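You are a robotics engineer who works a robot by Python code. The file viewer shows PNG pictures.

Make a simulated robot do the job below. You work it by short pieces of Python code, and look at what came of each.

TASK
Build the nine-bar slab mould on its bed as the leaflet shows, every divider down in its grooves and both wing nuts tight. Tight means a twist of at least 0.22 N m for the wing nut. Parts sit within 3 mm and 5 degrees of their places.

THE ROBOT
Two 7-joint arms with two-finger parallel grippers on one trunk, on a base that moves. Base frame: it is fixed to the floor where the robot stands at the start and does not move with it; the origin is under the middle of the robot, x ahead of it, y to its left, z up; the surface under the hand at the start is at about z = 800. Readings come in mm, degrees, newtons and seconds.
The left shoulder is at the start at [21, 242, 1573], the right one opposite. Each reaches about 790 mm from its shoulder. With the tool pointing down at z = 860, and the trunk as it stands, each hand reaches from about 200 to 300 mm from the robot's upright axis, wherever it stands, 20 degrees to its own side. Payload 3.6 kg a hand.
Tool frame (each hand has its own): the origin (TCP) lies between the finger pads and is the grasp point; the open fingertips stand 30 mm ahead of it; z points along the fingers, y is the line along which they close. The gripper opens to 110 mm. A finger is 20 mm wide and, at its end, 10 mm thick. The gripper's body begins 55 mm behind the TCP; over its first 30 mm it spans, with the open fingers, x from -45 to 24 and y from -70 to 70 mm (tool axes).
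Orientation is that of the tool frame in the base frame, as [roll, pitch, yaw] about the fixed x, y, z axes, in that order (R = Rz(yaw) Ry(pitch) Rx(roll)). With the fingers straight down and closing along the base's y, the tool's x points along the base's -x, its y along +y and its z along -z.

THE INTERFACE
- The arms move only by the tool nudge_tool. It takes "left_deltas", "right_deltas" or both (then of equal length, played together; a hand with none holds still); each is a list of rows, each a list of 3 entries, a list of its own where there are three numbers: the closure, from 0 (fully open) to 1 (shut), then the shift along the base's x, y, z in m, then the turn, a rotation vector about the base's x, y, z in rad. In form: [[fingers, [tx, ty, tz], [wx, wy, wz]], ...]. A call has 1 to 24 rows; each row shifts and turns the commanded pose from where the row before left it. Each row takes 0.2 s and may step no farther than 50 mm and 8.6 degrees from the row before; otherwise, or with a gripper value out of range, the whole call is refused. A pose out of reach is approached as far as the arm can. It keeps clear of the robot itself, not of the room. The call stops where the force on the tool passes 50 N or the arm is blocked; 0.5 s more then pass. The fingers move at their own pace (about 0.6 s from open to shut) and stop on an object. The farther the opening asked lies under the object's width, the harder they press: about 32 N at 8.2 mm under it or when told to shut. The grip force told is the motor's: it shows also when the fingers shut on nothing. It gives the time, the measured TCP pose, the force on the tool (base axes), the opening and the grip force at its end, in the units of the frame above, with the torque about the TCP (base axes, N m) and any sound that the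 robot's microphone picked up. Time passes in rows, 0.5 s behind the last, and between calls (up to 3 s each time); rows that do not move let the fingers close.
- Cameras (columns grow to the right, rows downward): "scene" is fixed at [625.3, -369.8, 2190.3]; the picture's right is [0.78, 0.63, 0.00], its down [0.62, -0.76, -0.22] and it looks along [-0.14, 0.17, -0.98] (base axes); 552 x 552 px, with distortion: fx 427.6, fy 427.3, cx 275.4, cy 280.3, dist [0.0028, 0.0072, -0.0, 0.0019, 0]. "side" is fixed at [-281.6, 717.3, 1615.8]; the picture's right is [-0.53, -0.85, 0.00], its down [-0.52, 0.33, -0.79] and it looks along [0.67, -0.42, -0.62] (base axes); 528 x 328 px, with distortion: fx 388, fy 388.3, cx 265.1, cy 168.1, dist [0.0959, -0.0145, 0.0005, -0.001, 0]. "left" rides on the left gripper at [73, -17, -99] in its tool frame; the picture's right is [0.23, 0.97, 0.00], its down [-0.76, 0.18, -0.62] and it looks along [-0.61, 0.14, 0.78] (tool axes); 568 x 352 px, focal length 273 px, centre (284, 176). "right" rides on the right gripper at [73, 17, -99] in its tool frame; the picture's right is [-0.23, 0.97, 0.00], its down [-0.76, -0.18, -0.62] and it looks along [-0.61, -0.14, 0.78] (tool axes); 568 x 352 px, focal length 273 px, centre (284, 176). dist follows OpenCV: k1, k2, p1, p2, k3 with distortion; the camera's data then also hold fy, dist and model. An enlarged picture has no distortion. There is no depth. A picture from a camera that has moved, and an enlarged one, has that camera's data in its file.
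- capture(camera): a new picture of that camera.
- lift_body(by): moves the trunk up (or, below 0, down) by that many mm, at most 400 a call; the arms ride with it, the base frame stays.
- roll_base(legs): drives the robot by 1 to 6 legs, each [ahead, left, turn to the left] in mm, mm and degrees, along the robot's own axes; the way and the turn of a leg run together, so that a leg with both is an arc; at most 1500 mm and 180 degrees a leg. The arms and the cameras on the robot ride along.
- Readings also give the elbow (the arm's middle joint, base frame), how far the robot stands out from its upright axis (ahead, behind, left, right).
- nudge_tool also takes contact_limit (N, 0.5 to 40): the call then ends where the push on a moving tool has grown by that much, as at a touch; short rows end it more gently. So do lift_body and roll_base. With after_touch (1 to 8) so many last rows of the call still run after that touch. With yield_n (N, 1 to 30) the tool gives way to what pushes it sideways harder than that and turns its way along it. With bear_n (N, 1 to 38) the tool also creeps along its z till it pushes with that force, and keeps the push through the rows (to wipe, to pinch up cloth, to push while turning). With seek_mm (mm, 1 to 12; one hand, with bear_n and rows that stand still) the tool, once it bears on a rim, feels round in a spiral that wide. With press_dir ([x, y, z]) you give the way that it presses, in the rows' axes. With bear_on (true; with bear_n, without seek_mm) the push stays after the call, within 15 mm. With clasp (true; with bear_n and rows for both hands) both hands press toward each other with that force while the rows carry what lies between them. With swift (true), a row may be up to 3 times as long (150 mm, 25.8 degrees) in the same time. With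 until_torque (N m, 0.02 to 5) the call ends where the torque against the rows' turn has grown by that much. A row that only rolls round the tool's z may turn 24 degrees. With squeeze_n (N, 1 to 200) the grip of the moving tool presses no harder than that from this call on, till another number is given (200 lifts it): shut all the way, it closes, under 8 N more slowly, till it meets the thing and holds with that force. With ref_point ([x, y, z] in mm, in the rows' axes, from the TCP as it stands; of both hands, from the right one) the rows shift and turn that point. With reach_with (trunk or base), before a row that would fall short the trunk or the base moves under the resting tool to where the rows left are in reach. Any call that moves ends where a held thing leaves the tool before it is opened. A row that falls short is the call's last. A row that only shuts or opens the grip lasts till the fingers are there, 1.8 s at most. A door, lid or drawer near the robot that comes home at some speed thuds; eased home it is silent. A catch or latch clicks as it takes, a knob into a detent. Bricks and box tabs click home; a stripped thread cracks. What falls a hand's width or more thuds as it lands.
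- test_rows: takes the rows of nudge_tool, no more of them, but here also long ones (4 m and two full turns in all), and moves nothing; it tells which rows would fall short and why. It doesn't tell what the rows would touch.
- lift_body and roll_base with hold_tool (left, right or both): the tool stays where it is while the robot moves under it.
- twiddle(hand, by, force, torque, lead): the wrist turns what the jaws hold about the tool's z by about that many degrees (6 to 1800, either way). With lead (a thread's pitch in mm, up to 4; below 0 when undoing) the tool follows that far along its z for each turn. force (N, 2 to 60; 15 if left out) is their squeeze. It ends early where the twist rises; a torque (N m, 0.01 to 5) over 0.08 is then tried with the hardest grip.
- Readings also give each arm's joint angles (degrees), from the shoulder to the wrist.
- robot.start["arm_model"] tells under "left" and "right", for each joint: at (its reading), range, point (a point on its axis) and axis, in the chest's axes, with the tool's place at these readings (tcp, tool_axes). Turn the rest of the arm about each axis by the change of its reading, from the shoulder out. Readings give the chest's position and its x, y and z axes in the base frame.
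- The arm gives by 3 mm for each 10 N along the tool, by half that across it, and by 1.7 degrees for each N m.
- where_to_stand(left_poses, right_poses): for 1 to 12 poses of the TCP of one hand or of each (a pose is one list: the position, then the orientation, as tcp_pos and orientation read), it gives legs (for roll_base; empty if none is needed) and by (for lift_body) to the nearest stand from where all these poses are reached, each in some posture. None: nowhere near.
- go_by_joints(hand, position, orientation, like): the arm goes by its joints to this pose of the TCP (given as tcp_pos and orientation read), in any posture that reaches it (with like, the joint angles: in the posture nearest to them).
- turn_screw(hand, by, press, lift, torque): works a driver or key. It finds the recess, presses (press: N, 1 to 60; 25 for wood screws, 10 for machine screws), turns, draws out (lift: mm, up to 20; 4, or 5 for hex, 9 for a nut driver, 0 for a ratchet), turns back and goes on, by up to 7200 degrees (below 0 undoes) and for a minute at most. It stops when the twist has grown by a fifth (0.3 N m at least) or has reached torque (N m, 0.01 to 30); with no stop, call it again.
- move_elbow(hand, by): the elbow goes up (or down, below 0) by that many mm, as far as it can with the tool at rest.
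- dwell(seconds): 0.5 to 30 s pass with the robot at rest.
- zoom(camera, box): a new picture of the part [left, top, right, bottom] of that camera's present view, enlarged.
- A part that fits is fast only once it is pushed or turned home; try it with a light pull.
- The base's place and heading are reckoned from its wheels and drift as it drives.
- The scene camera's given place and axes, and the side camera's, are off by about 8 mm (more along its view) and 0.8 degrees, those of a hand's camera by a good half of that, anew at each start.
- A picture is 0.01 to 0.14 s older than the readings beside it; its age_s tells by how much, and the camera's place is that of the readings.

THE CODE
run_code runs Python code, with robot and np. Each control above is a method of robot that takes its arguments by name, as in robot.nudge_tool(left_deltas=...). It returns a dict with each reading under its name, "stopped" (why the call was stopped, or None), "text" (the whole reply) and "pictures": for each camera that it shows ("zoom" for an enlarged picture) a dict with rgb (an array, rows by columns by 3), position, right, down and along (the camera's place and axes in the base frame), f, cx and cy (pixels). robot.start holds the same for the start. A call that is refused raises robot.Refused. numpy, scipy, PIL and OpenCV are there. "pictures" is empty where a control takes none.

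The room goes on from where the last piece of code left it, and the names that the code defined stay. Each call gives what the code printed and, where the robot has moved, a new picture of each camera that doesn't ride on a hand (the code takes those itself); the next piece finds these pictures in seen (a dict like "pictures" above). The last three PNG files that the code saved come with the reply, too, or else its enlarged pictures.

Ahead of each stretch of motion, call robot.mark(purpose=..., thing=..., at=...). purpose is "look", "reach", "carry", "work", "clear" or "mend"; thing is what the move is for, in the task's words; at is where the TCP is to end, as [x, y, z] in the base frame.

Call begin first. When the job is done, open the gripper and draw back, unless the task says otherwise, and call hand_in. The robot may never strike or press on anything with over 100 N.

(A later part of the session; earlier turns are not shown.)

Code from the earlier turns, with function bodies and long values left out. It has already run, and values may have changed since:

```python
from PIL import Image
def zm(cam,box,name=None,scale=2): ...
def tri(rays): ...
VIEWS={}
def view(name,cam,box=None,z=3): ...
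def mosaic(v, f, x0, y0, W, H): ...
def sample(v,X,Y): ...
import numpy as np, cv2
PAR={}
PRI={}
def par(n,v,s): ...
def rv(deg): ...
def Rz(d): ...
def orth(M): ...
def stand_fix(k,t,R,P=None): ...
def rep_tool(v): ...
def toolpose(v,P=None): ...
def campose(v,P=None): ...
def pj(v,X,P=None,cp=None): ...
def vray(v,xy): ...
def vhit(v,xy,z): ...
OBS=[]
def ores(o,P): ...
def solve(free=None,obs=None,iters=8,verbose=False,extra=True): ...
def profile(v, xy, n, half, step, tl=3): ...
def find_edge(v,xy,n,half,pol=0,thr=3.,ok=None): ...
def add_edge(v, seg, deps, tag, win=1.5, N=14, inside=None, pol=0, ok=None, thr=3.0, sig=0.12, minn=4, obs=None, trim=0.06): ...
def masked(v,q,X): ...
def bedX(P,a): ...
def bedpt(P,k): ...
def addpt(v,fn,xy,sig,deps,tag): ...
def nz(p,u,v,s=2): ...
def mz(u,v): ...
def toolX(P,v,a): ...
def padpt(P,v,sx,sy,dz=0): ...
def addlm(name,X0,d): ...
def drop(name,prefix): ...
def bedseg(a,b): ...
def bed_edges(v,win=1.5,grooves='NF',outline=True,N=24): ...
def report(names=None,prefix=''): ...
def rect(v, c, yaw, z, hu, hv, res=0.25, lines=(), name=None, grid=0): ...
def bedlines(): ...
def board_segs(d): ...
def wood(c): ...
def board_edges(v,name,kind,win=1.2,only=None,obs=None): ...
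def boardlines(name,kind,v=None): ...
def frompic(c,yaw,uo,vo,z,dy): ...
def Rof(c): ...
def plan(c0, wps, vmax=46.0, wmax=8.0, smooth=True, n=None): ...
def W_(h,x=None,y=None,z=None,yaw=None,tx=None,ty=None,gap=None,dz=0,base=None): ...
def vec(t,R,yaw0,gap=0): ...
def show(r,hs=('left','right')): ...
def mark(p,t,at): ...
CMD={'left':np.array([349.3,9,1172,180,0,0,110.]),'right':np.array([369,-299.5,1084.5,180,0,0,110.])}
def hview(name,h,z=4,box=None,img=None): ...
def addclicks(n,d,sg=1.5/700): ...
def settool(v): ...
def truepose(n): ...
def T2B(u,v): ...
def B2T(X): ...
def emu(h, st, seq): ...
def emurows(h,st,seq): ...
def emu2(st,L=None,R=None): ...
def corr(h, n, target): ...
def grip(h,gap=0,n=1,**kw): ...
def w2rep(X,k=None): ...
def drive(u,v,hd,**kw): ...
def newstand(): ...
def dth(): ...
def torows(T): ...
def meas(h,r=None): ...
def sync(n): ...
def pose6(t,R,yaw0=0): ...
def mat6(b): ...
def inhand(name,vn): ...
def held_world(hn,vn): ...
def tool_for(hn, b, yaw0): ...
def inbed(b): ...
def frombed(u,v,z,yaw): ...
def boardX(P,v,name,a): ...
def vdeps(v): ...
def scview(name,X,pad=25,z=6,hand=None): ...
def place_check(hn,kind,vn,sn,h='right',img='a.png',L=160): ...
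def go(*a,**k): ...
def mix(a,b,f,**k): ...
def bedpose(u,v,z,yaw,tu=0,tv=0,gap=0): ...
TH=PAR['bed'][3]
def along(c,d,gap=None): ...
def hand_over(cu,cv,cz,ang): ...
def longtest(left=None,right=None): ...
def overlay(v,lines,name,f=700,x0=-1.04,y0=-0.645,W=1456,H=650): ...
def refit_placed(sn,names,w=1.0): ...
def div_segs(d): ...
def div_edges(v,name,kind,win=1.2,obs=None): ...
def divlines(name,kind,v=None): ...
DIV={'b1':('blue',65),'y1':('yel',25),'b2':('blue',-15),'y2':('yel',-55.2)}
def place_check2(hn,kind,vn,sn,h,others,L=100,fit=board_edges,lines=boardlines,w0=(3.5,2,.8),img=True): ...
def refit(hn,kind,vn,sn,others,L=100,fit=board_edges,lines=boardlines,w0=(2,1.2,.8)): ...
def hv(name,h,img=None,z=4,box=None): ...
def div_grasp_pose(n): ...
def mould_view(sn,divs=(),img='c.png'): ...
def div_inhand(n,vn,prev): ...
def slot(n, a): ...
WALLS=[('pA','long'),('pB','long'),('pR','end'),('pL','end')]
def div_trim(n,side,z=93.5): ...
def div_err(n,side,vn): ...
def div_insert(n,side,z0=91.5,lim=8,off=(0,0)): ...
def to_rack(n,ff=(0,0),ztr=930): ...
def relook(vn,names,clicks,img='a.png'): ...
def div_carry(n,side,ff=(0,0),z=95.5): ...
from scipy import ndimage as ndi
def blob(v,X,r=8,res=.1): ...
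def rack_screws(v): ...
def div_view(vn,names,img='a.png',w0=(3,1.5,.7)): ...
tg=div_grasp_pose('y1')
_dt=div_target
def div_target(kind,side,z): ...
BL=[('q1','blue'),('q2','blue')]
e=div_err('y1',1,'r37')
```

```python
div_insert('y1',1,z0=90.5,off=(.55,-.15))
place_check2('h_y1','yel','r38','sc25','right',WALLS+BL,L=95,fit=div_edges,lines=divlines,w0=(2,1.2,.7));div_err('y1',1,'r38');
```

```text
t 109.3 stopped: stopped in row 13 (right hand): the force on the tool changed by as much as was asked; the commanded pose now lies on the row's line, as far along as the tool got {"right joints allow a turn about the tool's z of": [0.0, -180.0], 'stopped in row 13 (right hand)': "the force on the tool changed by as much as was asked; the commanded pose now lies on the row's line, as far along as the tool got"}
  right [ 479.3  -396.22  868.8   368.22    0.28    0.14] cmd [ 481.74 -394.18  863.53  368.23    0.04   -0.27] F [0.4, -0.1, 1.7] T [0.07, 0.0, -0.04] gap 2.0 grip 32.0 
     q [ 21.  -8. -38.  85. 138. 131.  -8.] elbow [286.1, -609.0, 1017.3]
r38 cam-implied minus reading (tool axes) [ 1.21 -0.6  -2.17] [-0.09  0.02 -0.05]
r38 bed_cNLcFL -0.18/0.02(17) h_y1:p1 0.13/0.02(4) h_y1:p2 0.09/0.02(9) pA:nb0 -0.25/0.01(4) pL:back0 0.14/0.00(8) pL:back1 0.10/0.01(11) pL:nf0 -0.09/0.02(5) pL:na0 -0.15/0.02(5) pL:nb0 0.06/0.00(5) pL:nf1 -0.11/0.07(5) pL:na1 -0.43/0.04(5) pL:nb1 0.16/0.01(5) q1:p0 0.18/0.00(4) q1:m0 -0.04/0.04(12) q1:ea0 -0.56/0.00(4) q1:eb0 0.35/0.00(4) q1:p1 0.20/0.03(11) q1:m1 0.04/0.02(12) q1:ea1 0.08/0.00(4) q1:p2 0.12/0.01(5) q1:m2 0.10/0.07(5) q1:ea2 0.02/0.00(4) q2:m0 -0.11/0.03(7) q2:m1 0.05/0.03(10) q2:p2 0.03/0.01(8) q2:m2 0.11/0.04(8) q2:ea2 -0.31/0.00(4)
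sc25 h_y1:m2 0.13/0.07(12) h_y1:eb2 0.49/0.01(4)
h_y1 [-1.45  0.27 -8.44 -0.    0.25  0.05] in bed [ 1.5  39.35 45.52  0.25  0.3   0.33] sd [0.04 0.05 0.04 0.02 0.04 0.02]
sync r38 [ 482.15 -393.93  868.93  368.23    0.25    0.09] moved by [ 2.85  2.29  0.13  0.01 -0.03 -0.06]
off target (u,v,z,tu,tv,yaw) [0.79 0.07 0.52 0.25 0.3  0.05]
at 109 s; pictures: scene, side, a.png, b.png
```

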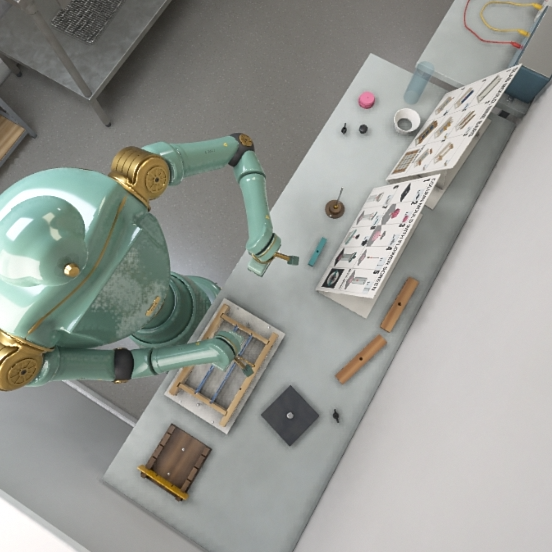

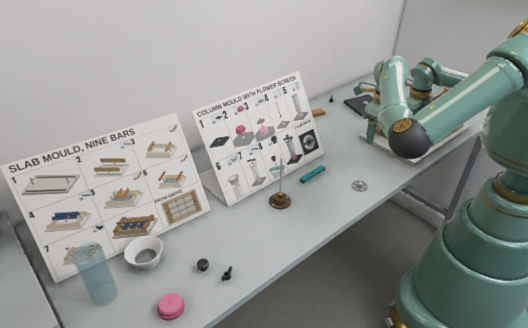

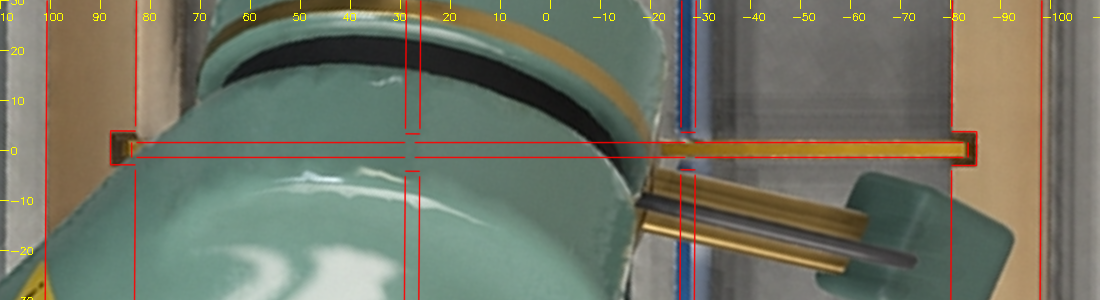

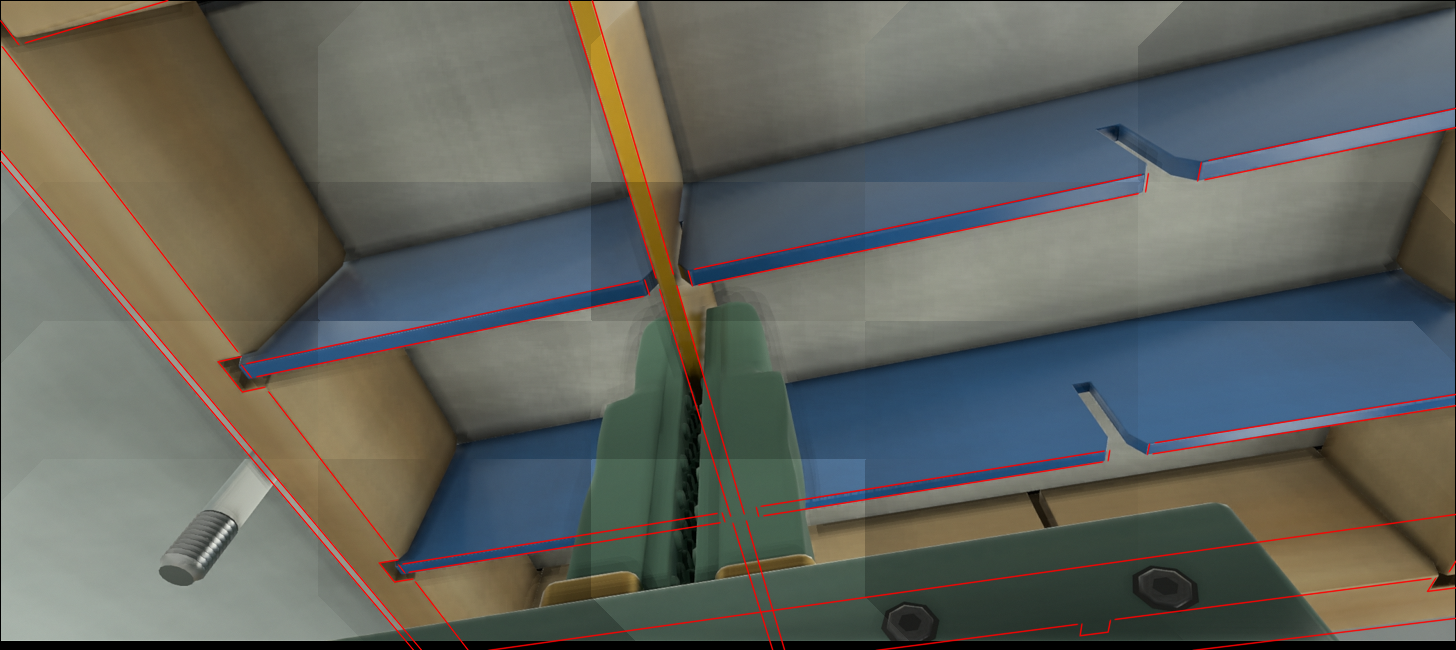

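```python
print('side wall',[B2T(vhit(VIEWS['r33'],mz(*uv),797.5)) for uv in[(1400,5),(1240,500)]])
hw=held_world('h_y1','r38');par('q3',np.r_[hw[:2],PAR['bed'][2]+45,0,0,hw[5]],np.array([1,1,.5,1e-6,1e-6,.3]))
to_rack('y2',(0,0))
div_view('r39',['y2']);print(inhand('y2','r39'))
mould_view('sc26',BL+[('q3','yel')])
```

```text
side wall [array([ 461.67, -981.14]), array([ 288.82, -981.56])]
t 109.8 stopped: None {"right joints allow a turn about the tool's z of": [0.0, -180.0]}
  right [ 478.7  -396.22  869.8   368.22    0.09   -0.59] cmd [ 482.15 -393.93  868.93  368.23    0.25    0.09] F [0.0, -0.6, 0.9] T [0.03, 0.04, -0.03] gap 28.3 grip 0.0 
     q [ 21.  -8. -38.  86. 137. 131.  -8.] elbow [283.4, -608.0, 1018.8]
t 113.2 stopped: None {"right joints allow a turn about the tool's z of": [270.0, -120.0]}
  right [ 559.02 -811.53  906.8   368.42    0.06   -0.4 ] cmd [ 562.64 -811.38  905.    368.02    0.      0.  ] F [-0.5, -0.2, -0.1] T [-0.01, -0.03, -0.02] gap 32.3 grip 0.1 
     q [ 14.  24.  10.  95. 149. 139. -61.] elbow [277.0, -806.4, 1029.1]
r39 cam-implied minus reading (tool axes) [-0.48  0.56 -0.14] [ 0.03 -0.03 -0.07]
screws 1
r39 y2:p0 0.08/0.07(12) y2:m0 0.07/0.05(4) y2:ea0 0.05/0.00(4) y2:p1 0.01/0.03(10) y2:m1 0.14/0.03(12) y2:p2 -0.08/0.03(7) y2:m2 -0.55/0.04(7) bed_cNRcFR 0.03/0.02(18)
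[ 2.13  1.12  0.12 -0.05 -0.03  0.04]
sync r39 [ 560.95 -810.72  906.99  368.49    0.02   -0.4 ] moved by [-1.69  0.66  1.99  0.47  0.02 -0.4 ]
[  1.18  -0.87 -56.76   0.04   0.4   -0.47]
pA [-90.45  -0.67  45.     0.     0.    89.96]
pB [ 90.75   0.35  45.     0.     0.   -89.98]
pR [   1.07 -123.28   45.      0.      0.    180.31]
pL [  0.54 123.45  45.     0.     0.     0.36]
q1 [ 28.31  -0.08  45.     0.     0.   -90.04]
q2 [-26.85  -0.44  45.     0.     0.   -90.02]
q3 [ 0.52 39.55 45.    0.    0.    0.23]
at 113 s; pictures: scene, side, a.png, c.png
```

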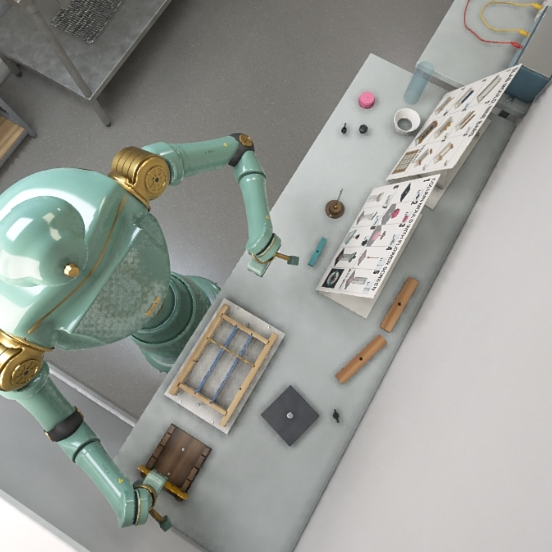

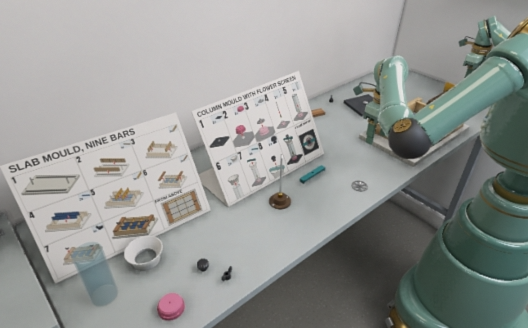

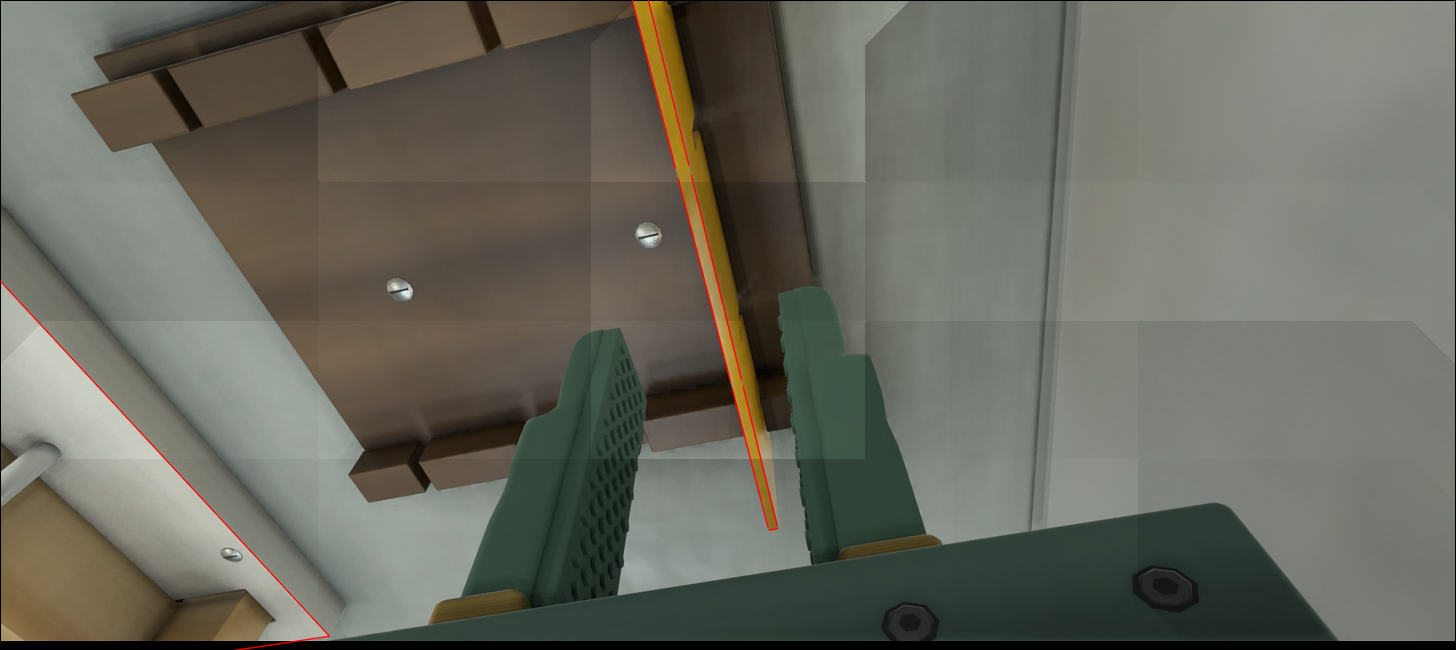

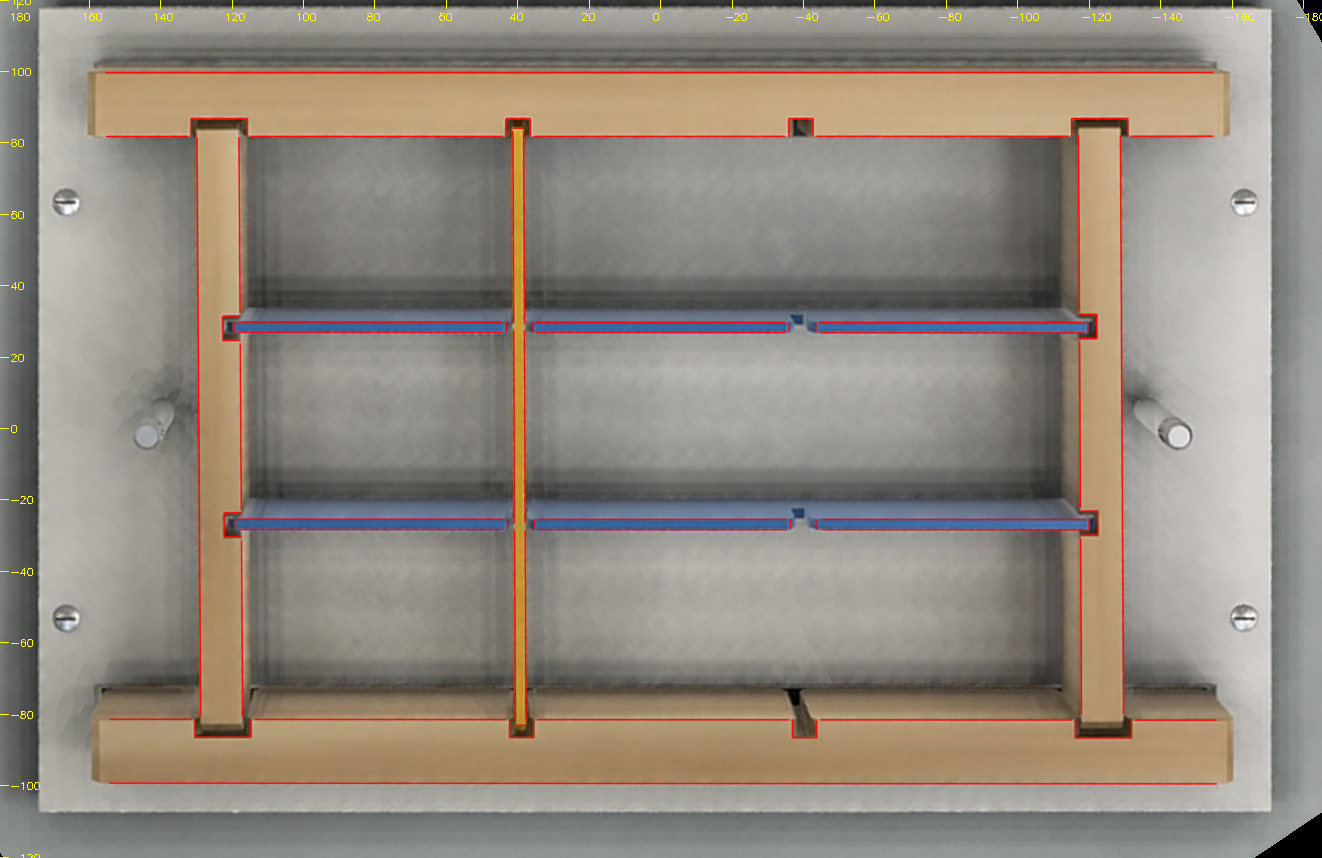

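```python
CMD['right'][:6]-=.4*np.array([-1.69,.66,1.99,.47,.02,-.4])
tg=div_grasp_pose('y2');tg[6]=33
mark('reach','yellow divider',tg)
go(right=[W_('right',z=890,base=tg),tg],vmax=20)
div_view('r40',['y2'],w0=(2,1.2,.7));print(inhand('y2','r40'))
for k in('rs1','rs2'): print(k,(pj(VIEWS['r40'],PAR[k])[0]-[-1.04,-.645])*700)
```

```text
t 114.5 stopped: None {"right joints allow a turn about the tool's z of": [270.0, -120.0]}
  right [ 560.81 -815.03  857.8   367.92    0.15   -0.38] cmd [ 562.7  -811.78  858.24  368.02    0.      0.  ] F [0.5, 0.3, 1.0] T [0.03, 0.06, 0.01] gap 32.3 grip 0.1 
     q [ 15.  15.  18.  87. 145. 128. -64.] elbow [279.8, -757.8, 1015.2]
r40 cam-implied minus reading (tool axes) [ 1.98  1.26 -1.25] [-0.02 -0.04 -0.13]
screws 1
r40 y2:p1 0.03/0.04(11) y2:m1 0.23/0.01(4) y2:p2 -0.06/0.01(8) y2:m2 -0.37/0.05(8) bed_cNRcFR 0.02/0.01(6)
[ 1.21  1.82 -0.65 -0.02 -0.04  0.1 ]
sync r40 [ 563.09 -813.7   857.78  368.08    0.12   -0.4 ] moved by [ 0.39 -1.92 -0.46  0.06  0.12 -0.4 ]
[-0.17  2.35 -7.55 -0.06  0.41 -0.06]
rs1 [320.73 385.76]
rs2 [618.8  323.76]
at 115 s; pictures: scene, side, a.png
```

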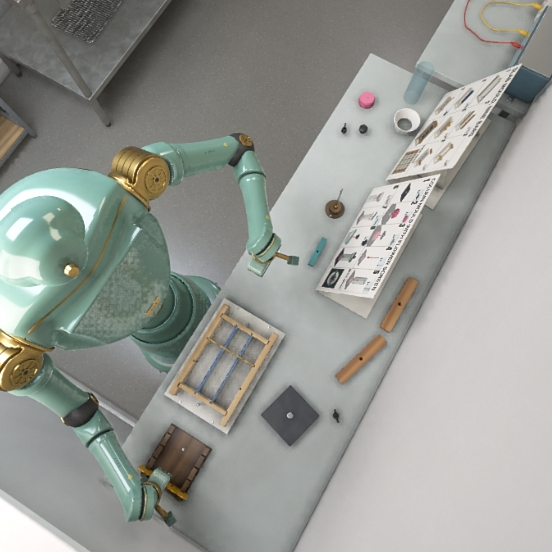

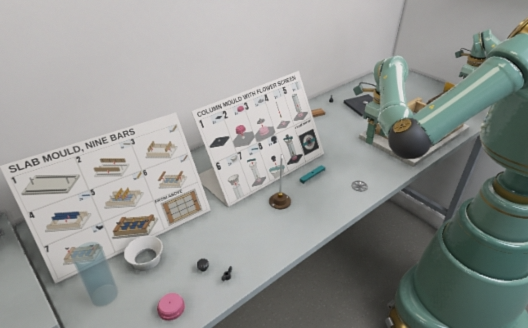

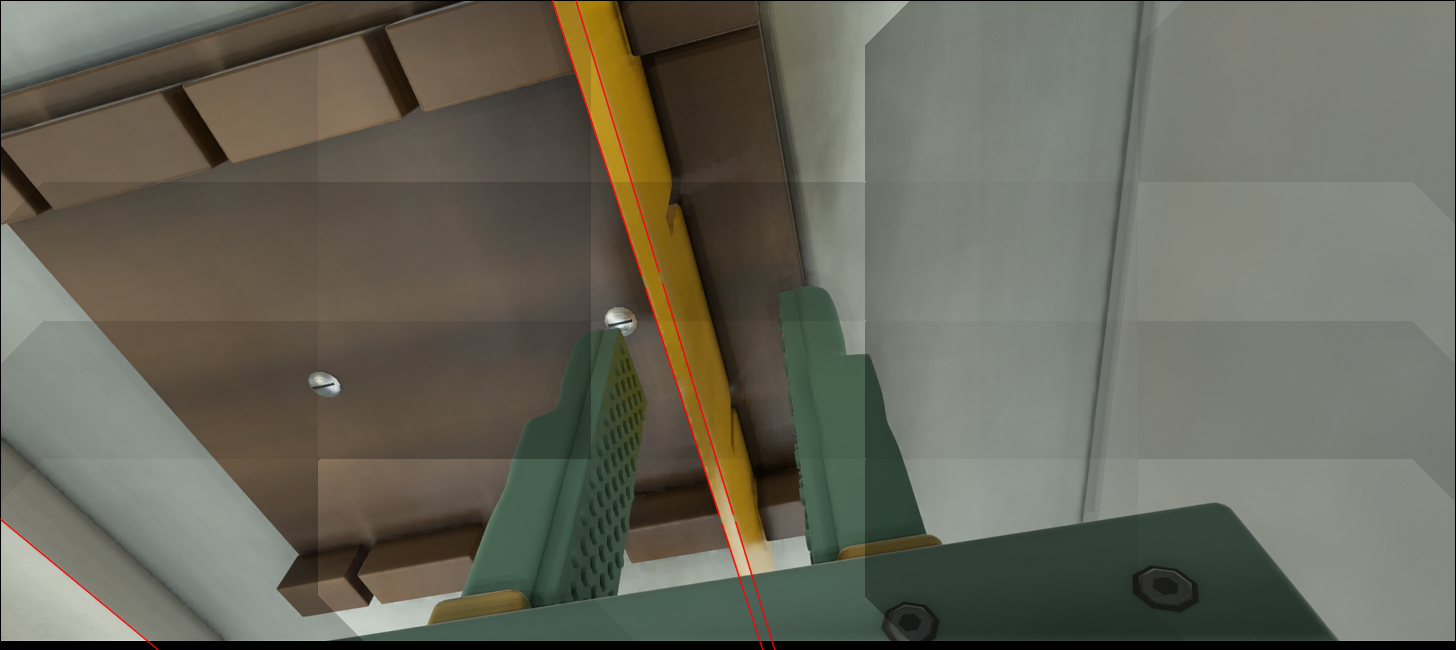

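```python
relook('r40',['y2'],{'rs1':(324,384),'rs2':(620,321)},'c.png');ih=inhand('y2','r40');print(ih)
mark('reach','yellow divider',CMD['right'])
d=Rz(TH)@[0,.65*(ih[1]-.3),0]
r=robot.nudge_tool(right_deltas=[[1-22/110,[float(x) for x in d/1000],[0,0,0]],[1,[0,0,0],[0,0,0]]]);CMD['right'][:3]+=d;CMD['right'][6]=0;show(r,('right',))
div_inhand('y2','r41','r40');PRI['h_y2'][1][0]=1.
def div_target(kind,side,z):
    t=_dt(kind,side,z)
    if kind=='yel': t[:2]+=(Rz(TH)@[.5,-.05,0])[:2]
    return t
div_carry('y2',-1,(0,-.5),z=96)
place_check2('h_y2','yel','r42','sc27','right',WALLS+BL+[('q3','yel')],L=95,fit=div_edges,lines=divlines);div_err('y2',-1,'r42');
```

```text
r40 y2:p1 0.02/0.03(11) y2:m1 0.20/0.03(6) y2:p2 -0.06/0.01(8) y2:m2 -0.42/0.04(8)
[ 1.71  1.48  1.14  0.01 -0.02  0.09]
sync r40 [ 563.6  -814.04  859.57  368.08    0.15   -0.38] moved by [ 0.51 -0.34  1.79 -0.    0.04  0.02]
[-0.64  2.75 -9.33 -0.1   0.4  -0.06]
t 115.2 stopped: None {"right joints allow a turn about the tool's z of": [270.0, -120.0]}
  right [ 561.02 -811.33  857.5   367.92    0.06   -0.4 ] cmd [ 563.38 -812.46  859.57  368.08    0.15   -0.38] F [0.0, -0.6, 0.2] T [0.02, 0.01, 0.01] gap 2.4 grip 32.2 
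     q [ 15.  14.  18.  87. 144. 128. -64.] elbow [277.7, -760.5, 1012.2]
r41 cam-implied minus reading (tool axes) [ 0.66  0.56 -0.9 ] [ 0.01 -0.01  0.05]
h_y2 [-0.63  0.58 -9.01  0.    0.4  -0.15]
r41 h_y2:p1 -0.06/0.02(4) h_y2:p2 -0.15/0.04(8) h_y2:m2 -0.36/0.06(7)
t 118.6 stopped: None {"right joints allow a turn about the tool's z of": [50.0, -180.0]}
  right [ 489.39 -472.03  919.    368.32   -0.37   -0.26] cmd [ 491.46 -473.24  919.98  368.44    0.05   -0.39] F [0.0, -0.6, 0.2] T [-0.01, 0.04, -0.03] gap 2.2 grip 32.4 
     q [ 22.   4. -36. 102. 129. 154. -26.] elbow [298.4, -670.3, 1014.2]
r42 cam-implied minus reading (tool axes) [1.76 0.61 0.55] [-0.04  0.05 -0.  ]
r42 bed_cNRcFR -0.04/0.07(14) h_y2:p1 -0.01/0.03(4) h_y2:p2 -0.02/0.02(8) pA:back0 0.06/0.04(10) pA:back1 0.12/0.02(7) pA:nf0 -0.10/0.03(5) pA:na0 0.13/0.01(5) pA:nb0 -0.16/0.02(5) pA:nf2 -0.15/0.01(5) pA:na2 -0.13/0.01(5) pA:nb2 -0.01/0.06(5) pA:nf3 -0.14/0.02(5) pA:na3 -0.09/0.02(5) pA:nb3 0.01/0.03(5) pR:back0 0.09/0.03(6) pR:back1 0.11/0.02(8) pR:nf0 0.09/0.04(5) pR:na0 0.13/0.03(5) pR:nb0 -0.02/0.04(5) pR:nf1 0.08/0.01(5) pR:na1 0.04/0.01(5) pR:nb1 0.09/0.02(5) pL:back0 -0.02/0.03(10) pL:back1 0.05/0.02(6) pL:nf0 0.01/0.01(5) pL:na0 -0.08/0.01(5) pL:nb0 0.02/0.01(5) pL:nf1 -0.08/0.02(5) pL:na1 -0.13/0.03(5) pL:nb1 0.10/0.02(5) q1:p0 0.27/0.02(10) q1:m0 -0.07/0.06(12) q1:ea0 -0.25/0.01(4) q1:eb0 0.08/0.00(4) q1:m1 -0.01/0.05(10) q1:ea1 0.04/0.01(4) q1:p2 0.19/0.04(7) q1:m2 0.09/0.03(12) q1:eb2 0.05/0.01(4) q2:m0 0.03/0.04(12) q2:ea0 -0.34/0.00(4) q2:eb0 0.20/0.01(4) q2:m1 0.04/0.03(6) q2:ea1 0.00/0.00(4) q2:p2 0.22/0.09(5) q2:m2 0.06/0.03(11) q2:eb2 -0.28/0.03(4) q3:p0 0.06/0.04(10) q3:m0 -0.04/0.03(7) q3:ea0 -0.13/0.00(4) q3:p1 0.03/0.04(12) q3:m1 -0.02/0.01(12) q3:p2 0.08/0.03(11) q3:m2 0.03/0.02(11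)
sc27 h_y2:m2 -0.06/0.12(12) h_y2:eb2 0.00/0.01(4)
h_y2 [-0.8   0.53 -8.76  0.    0.38 -0.12] in bed [  0.42 -37.31  94.54  -0.39   0.22   0.23] sd [0.04 0.04 0.03 0.02 0.02 0.01]
sync r42 [ 491.03 -470.25  918.26  368.29   -0.37   -0.21] moved by [-0.43  2.99 -1.72 -0.15 -0.42  0.18]
off target (u,v,z,tu,tv,yaw) [-0.22  2.41 49.54 -0.39  0.22 -0.12]
at 119 s; pictures: scene, side, c.png, a.png, b.png
```

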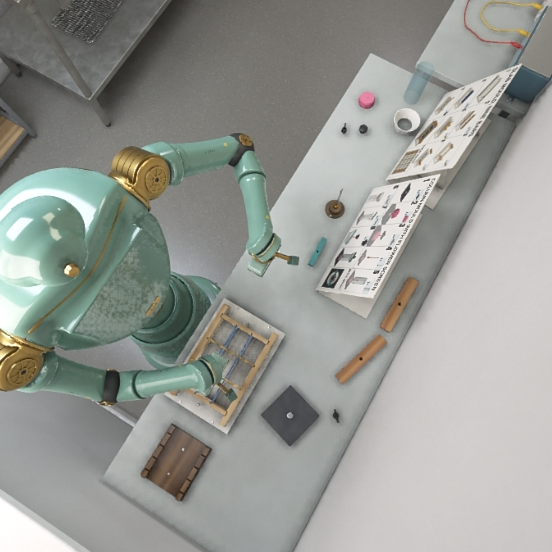

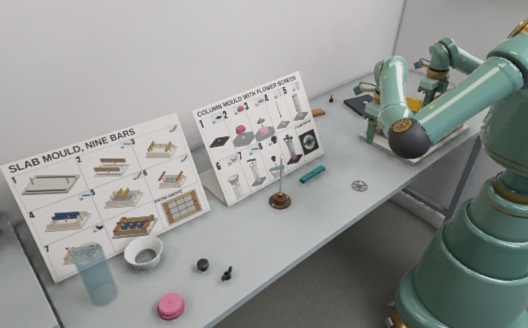

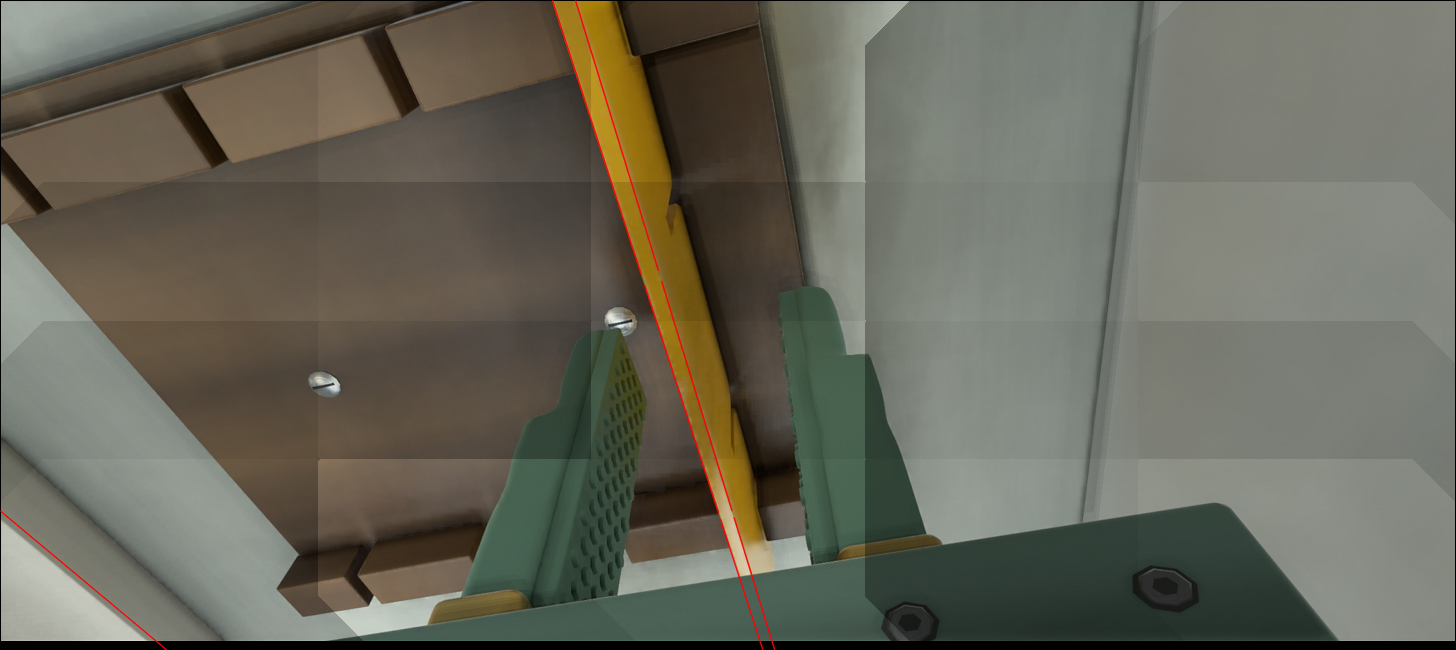

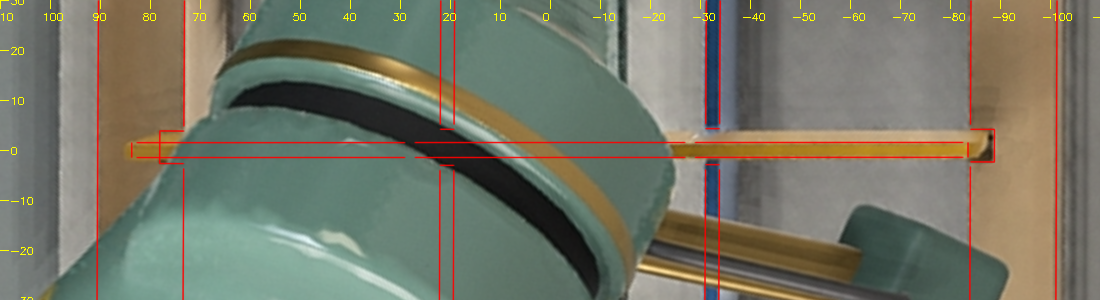

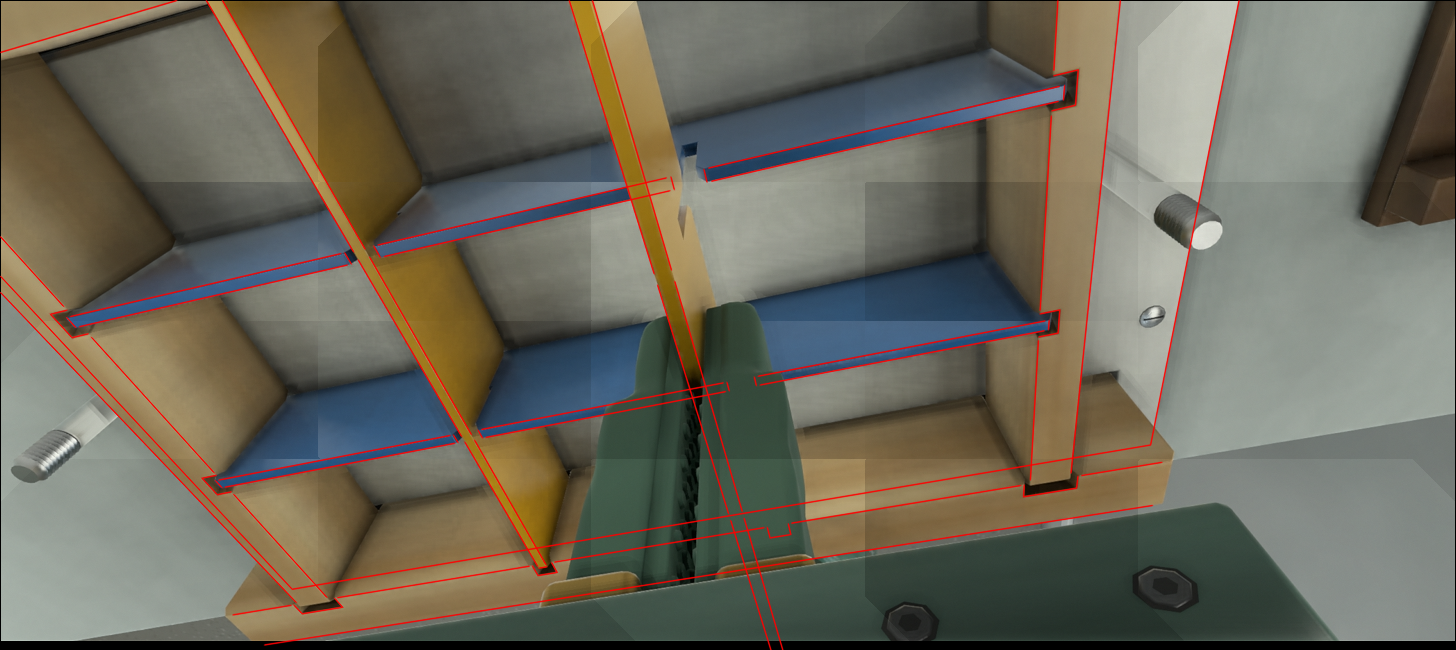

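```python
CMD['right'][:6]-=.15*np.array([-.43,2.99,-1.72,-.15,-.42,.18])
div_trim('y2',-1,93)
OTH=WALLS+BL+[('q3','yel')]
import io,contextlib
def quiet(f,*a,**k):
    s=io.StringIO()
    with contextlib.redirect_stdout(s): r=f(*a,**k)
    print('\n'.join(l for l in s.getvalue().split('\n') if l.count('/')<3));return r
quiet(place_check2,'h_y2','yel','r43','sc28','right',OTH,L=95,fit=div_edges,lines=divlines,w0=(2,1.2,.7));e=div_err('y2',-1,'r43')
if np.abs(e[:2]).max()<1.6 and abs(e[5])<.5:
    div_insert('y2',-1,z0=91,off=tuple(.45*e[:2]))
    quiet(place_check2,'h_y2','yel','r44','sc29','right',OTH,L=95,fit=div_edges,lines=divlines,w0=(2,1.2,.7));div_err('y2',-1,'r44')
```

```text
t 119.5 stopped: None {"right joints allow a turn about the tool's z of": [50.0, -170.0]}
  right [ 487.59 -476.73  917.5   368.32   -0.01   -0.61] cmd [ 491.55 -472.67  916.73  368.41    0.05   -0.37] F [0.3, 1.6, -0.7] T [0.05, -0.01, -0.01] gap 2.2 grip 31.9 
     q [ 21.   4. -35. 103. 130. 152. -26.] elbow [293.6, -671.4, 1011.6]
r43 cam-implied minus reading (tool axes) [ 0.76 -1.17  0.14] [ 0.08 -0.03  0.01]
h_y2 [-0.86  0.45 -8.39  0.    0.46 -0.07] in bed [ -1.18 -41.03  92.45  -0.08  -0.1    0.29] sd [0.03 0.04 0.03 0.02 0.02 0.01]
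sync r43 [ 489.95 -474.12  915.81  368.3     0.     -0.57] moved by [-1.6  -1.45 -0.92 -0.1  -0.05 -0.2 ]

off target (u,v,z,tu,tv,yaw) [-1.82 -1.31 47.45 -0.08 -0.1  -0.06]
at 120 s; pictures: scene, side, a.png, b.png
```

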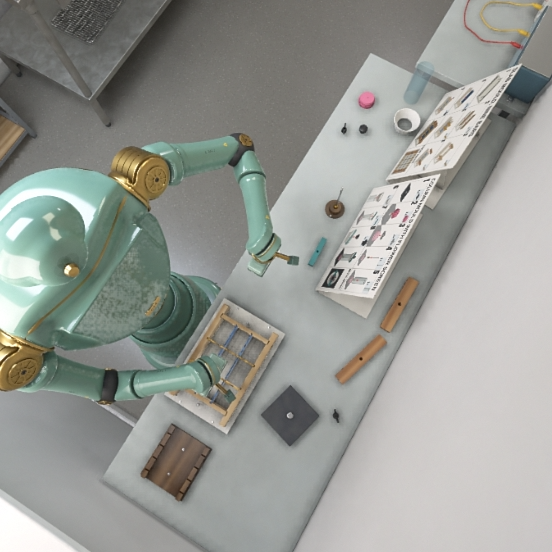

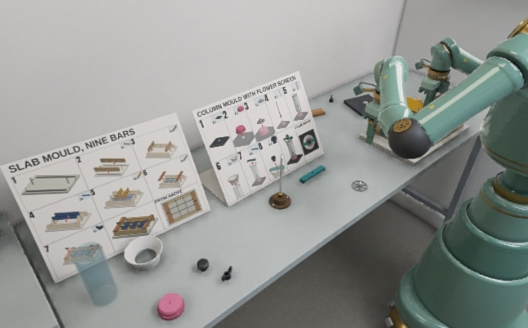

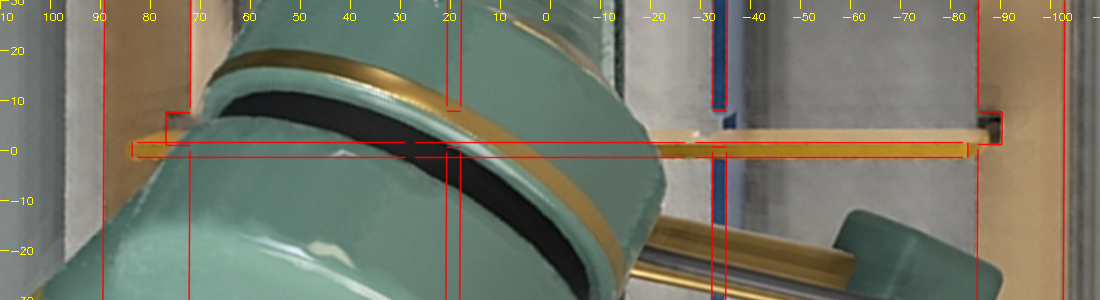

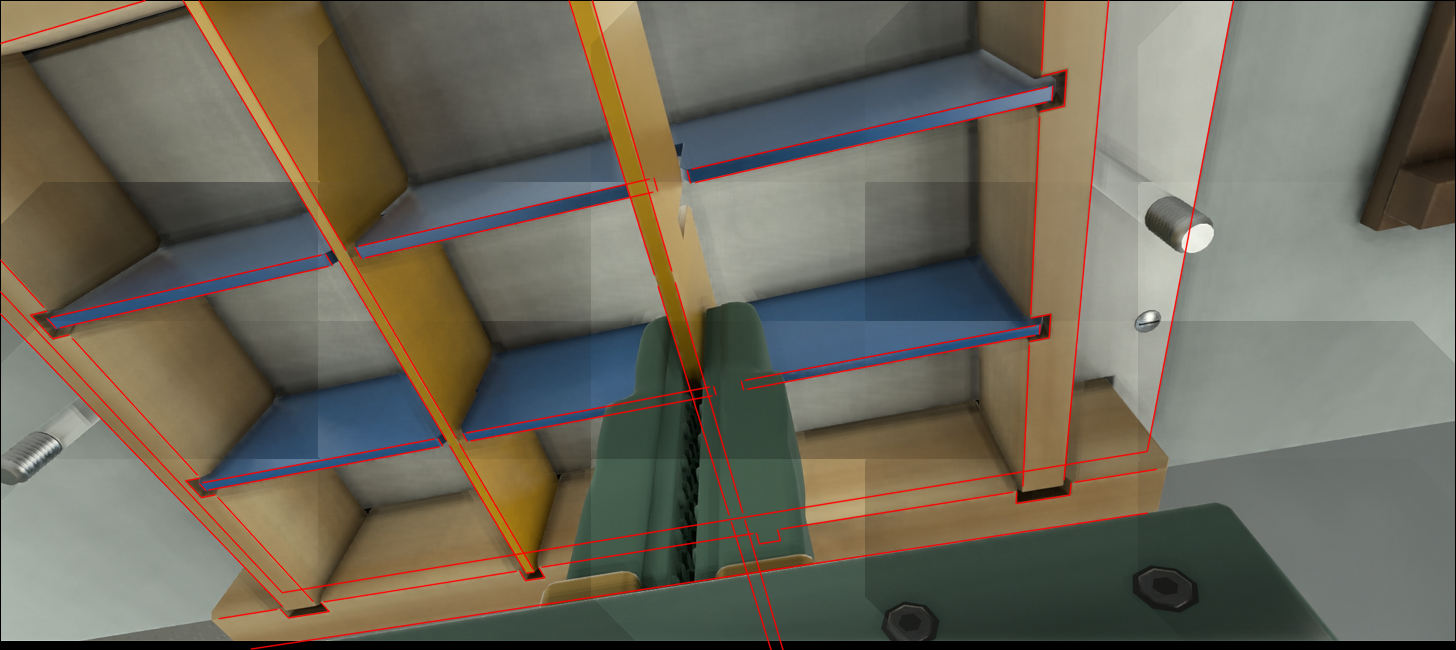

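```python
div_insert('y2',-1,z0=91,off=(-.7,-.6))
quiet(place_check2,'h_y2','yel','r44','sc29','right',OTH,L=95,fit=div_edges,lines=divlines,w0=(2,1.2,.7));div_err('y2',-1,'r44');
```

```text
t 122.9 stopped: stopped in row 13 (right hand): the force on the tool changed by as much as was asked; the commanded pose now lies on the row's line, as far along as the tool got {"right joints allow a turn about the tool's z of": [10.0, -180.0], 'stopped in row 13 (right hand)': "the force on the tool changed by as much as was asked; the commanded pose now lies on the row's line, as far along as the tool got"}
  right [ 490.79 -474.73  867.6   368.42    0.24   -0.27] cmd [ 490.97 -473.27  863.86  368.36    0.06   -0.46] F [-1.4, -0.3, 2.0] T [0.0, -0.04, -0.04] gap 2.2 grip 31.7 
     q [ 15.  -2. -28.  96. 133. 135. -21.] elbow [266.1, -653.3, 1004.3]
r44 cam-implied minus reading (tool axes) [ 0.28  0.03 -1.68] [-0.05  0.06  0.03]
h_y2 [-0.74  0.36 -8.07  0.    0.44 -0.05] in bed [  0.93 -40.02  44.52   0.18   0.06   0.31] sd [0.03 0.03 0.03 0.02 0.03 0.02]
sync r44 [ 491.8  -472.8   867.56  368.31    0.23   -0.35] moved by [ 1.02  1.93 -0.04 -0.11 -0.01 -0.08]

off target (u,v,z,tu,tv,yaw) [ 0.29 -0.31 -0.48  0.18  0.06 -0.04]
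at 123 s; pictures: scene, side, a.png, b.png
```

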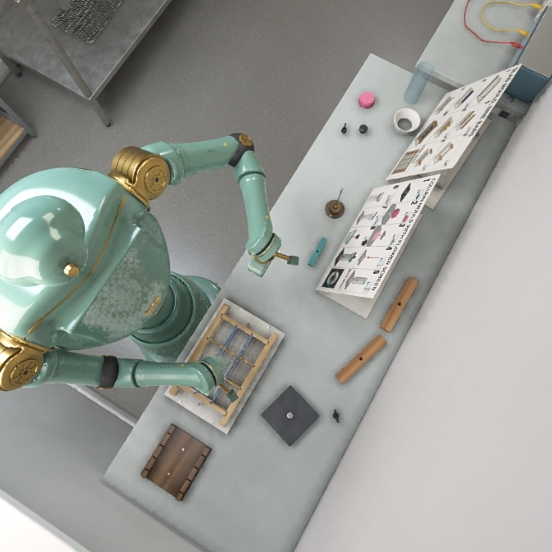

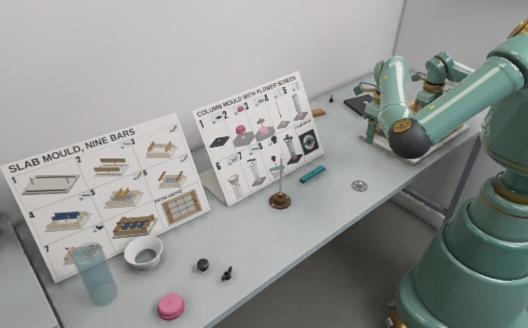

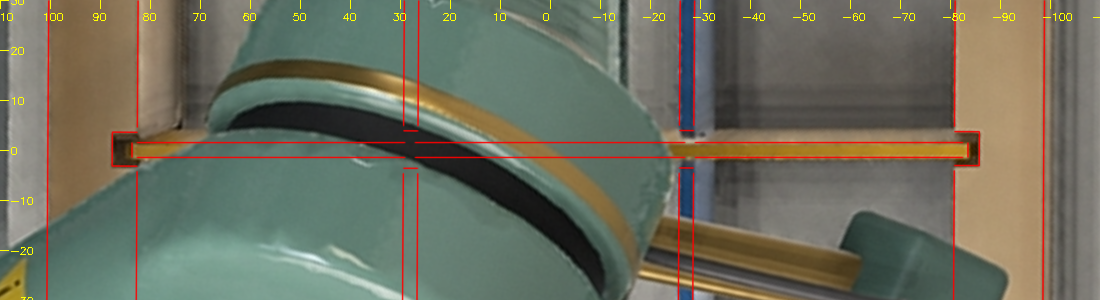

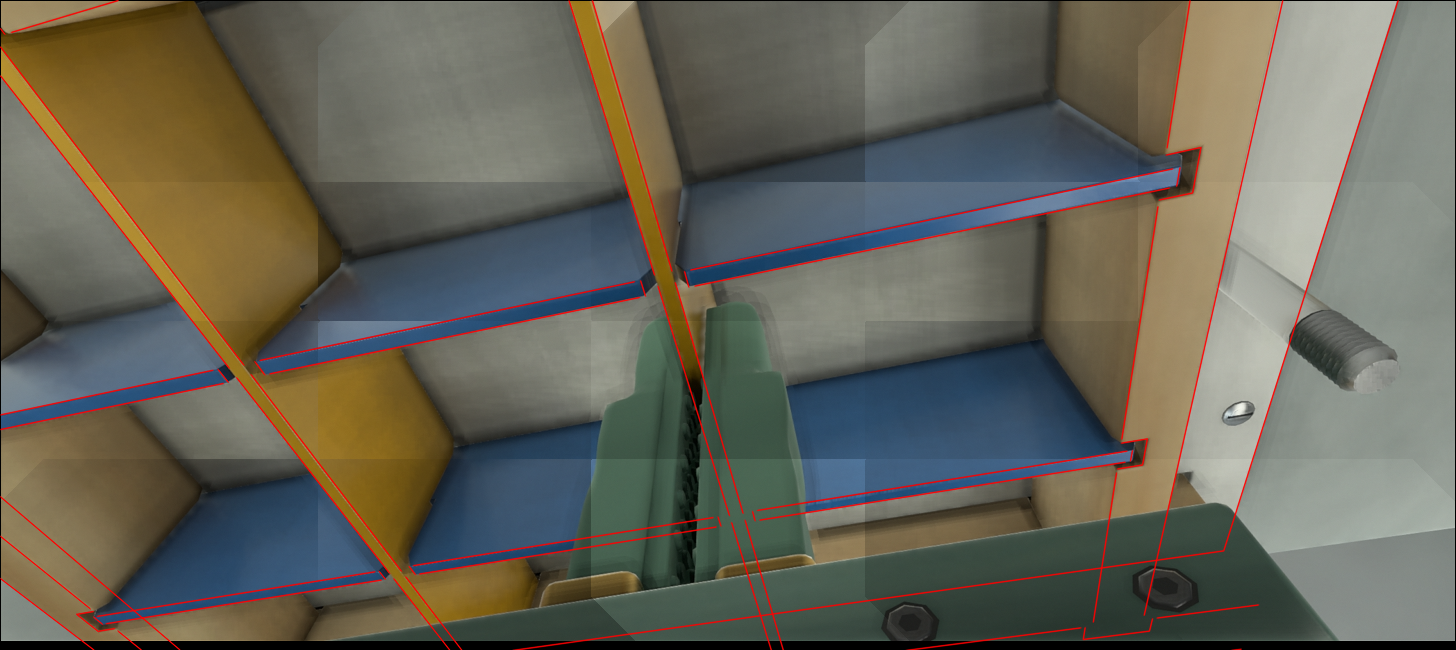

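```python
hw=held_world('h_y2','r44');par('q4',np.r_[hw[:2],PAR['bed'][2]+45,0,0,hw[5]],np.array([1,1,.5,1e-6,1e-6,.3]))
v=view('sc30','scene',[300,150,480,440],z=6)
rect(v,T2B(740,-200),TH,809.5,150,330,.45,(),'a.png',20)
im=[rect(v,T2B(795,-462),TH,812,35,35,.1,(),None,10),rect(VIEWS['l2'],PAR['nut2'],TH,812,35,35,.1,(),None,10)]
Image.fromarray(np.hstack(im)).save('b.png')
p=zm('side',[318,88,342,108],'c.png')
```

```text
at 123 s; pictures: a.png, b.png, c.png
```

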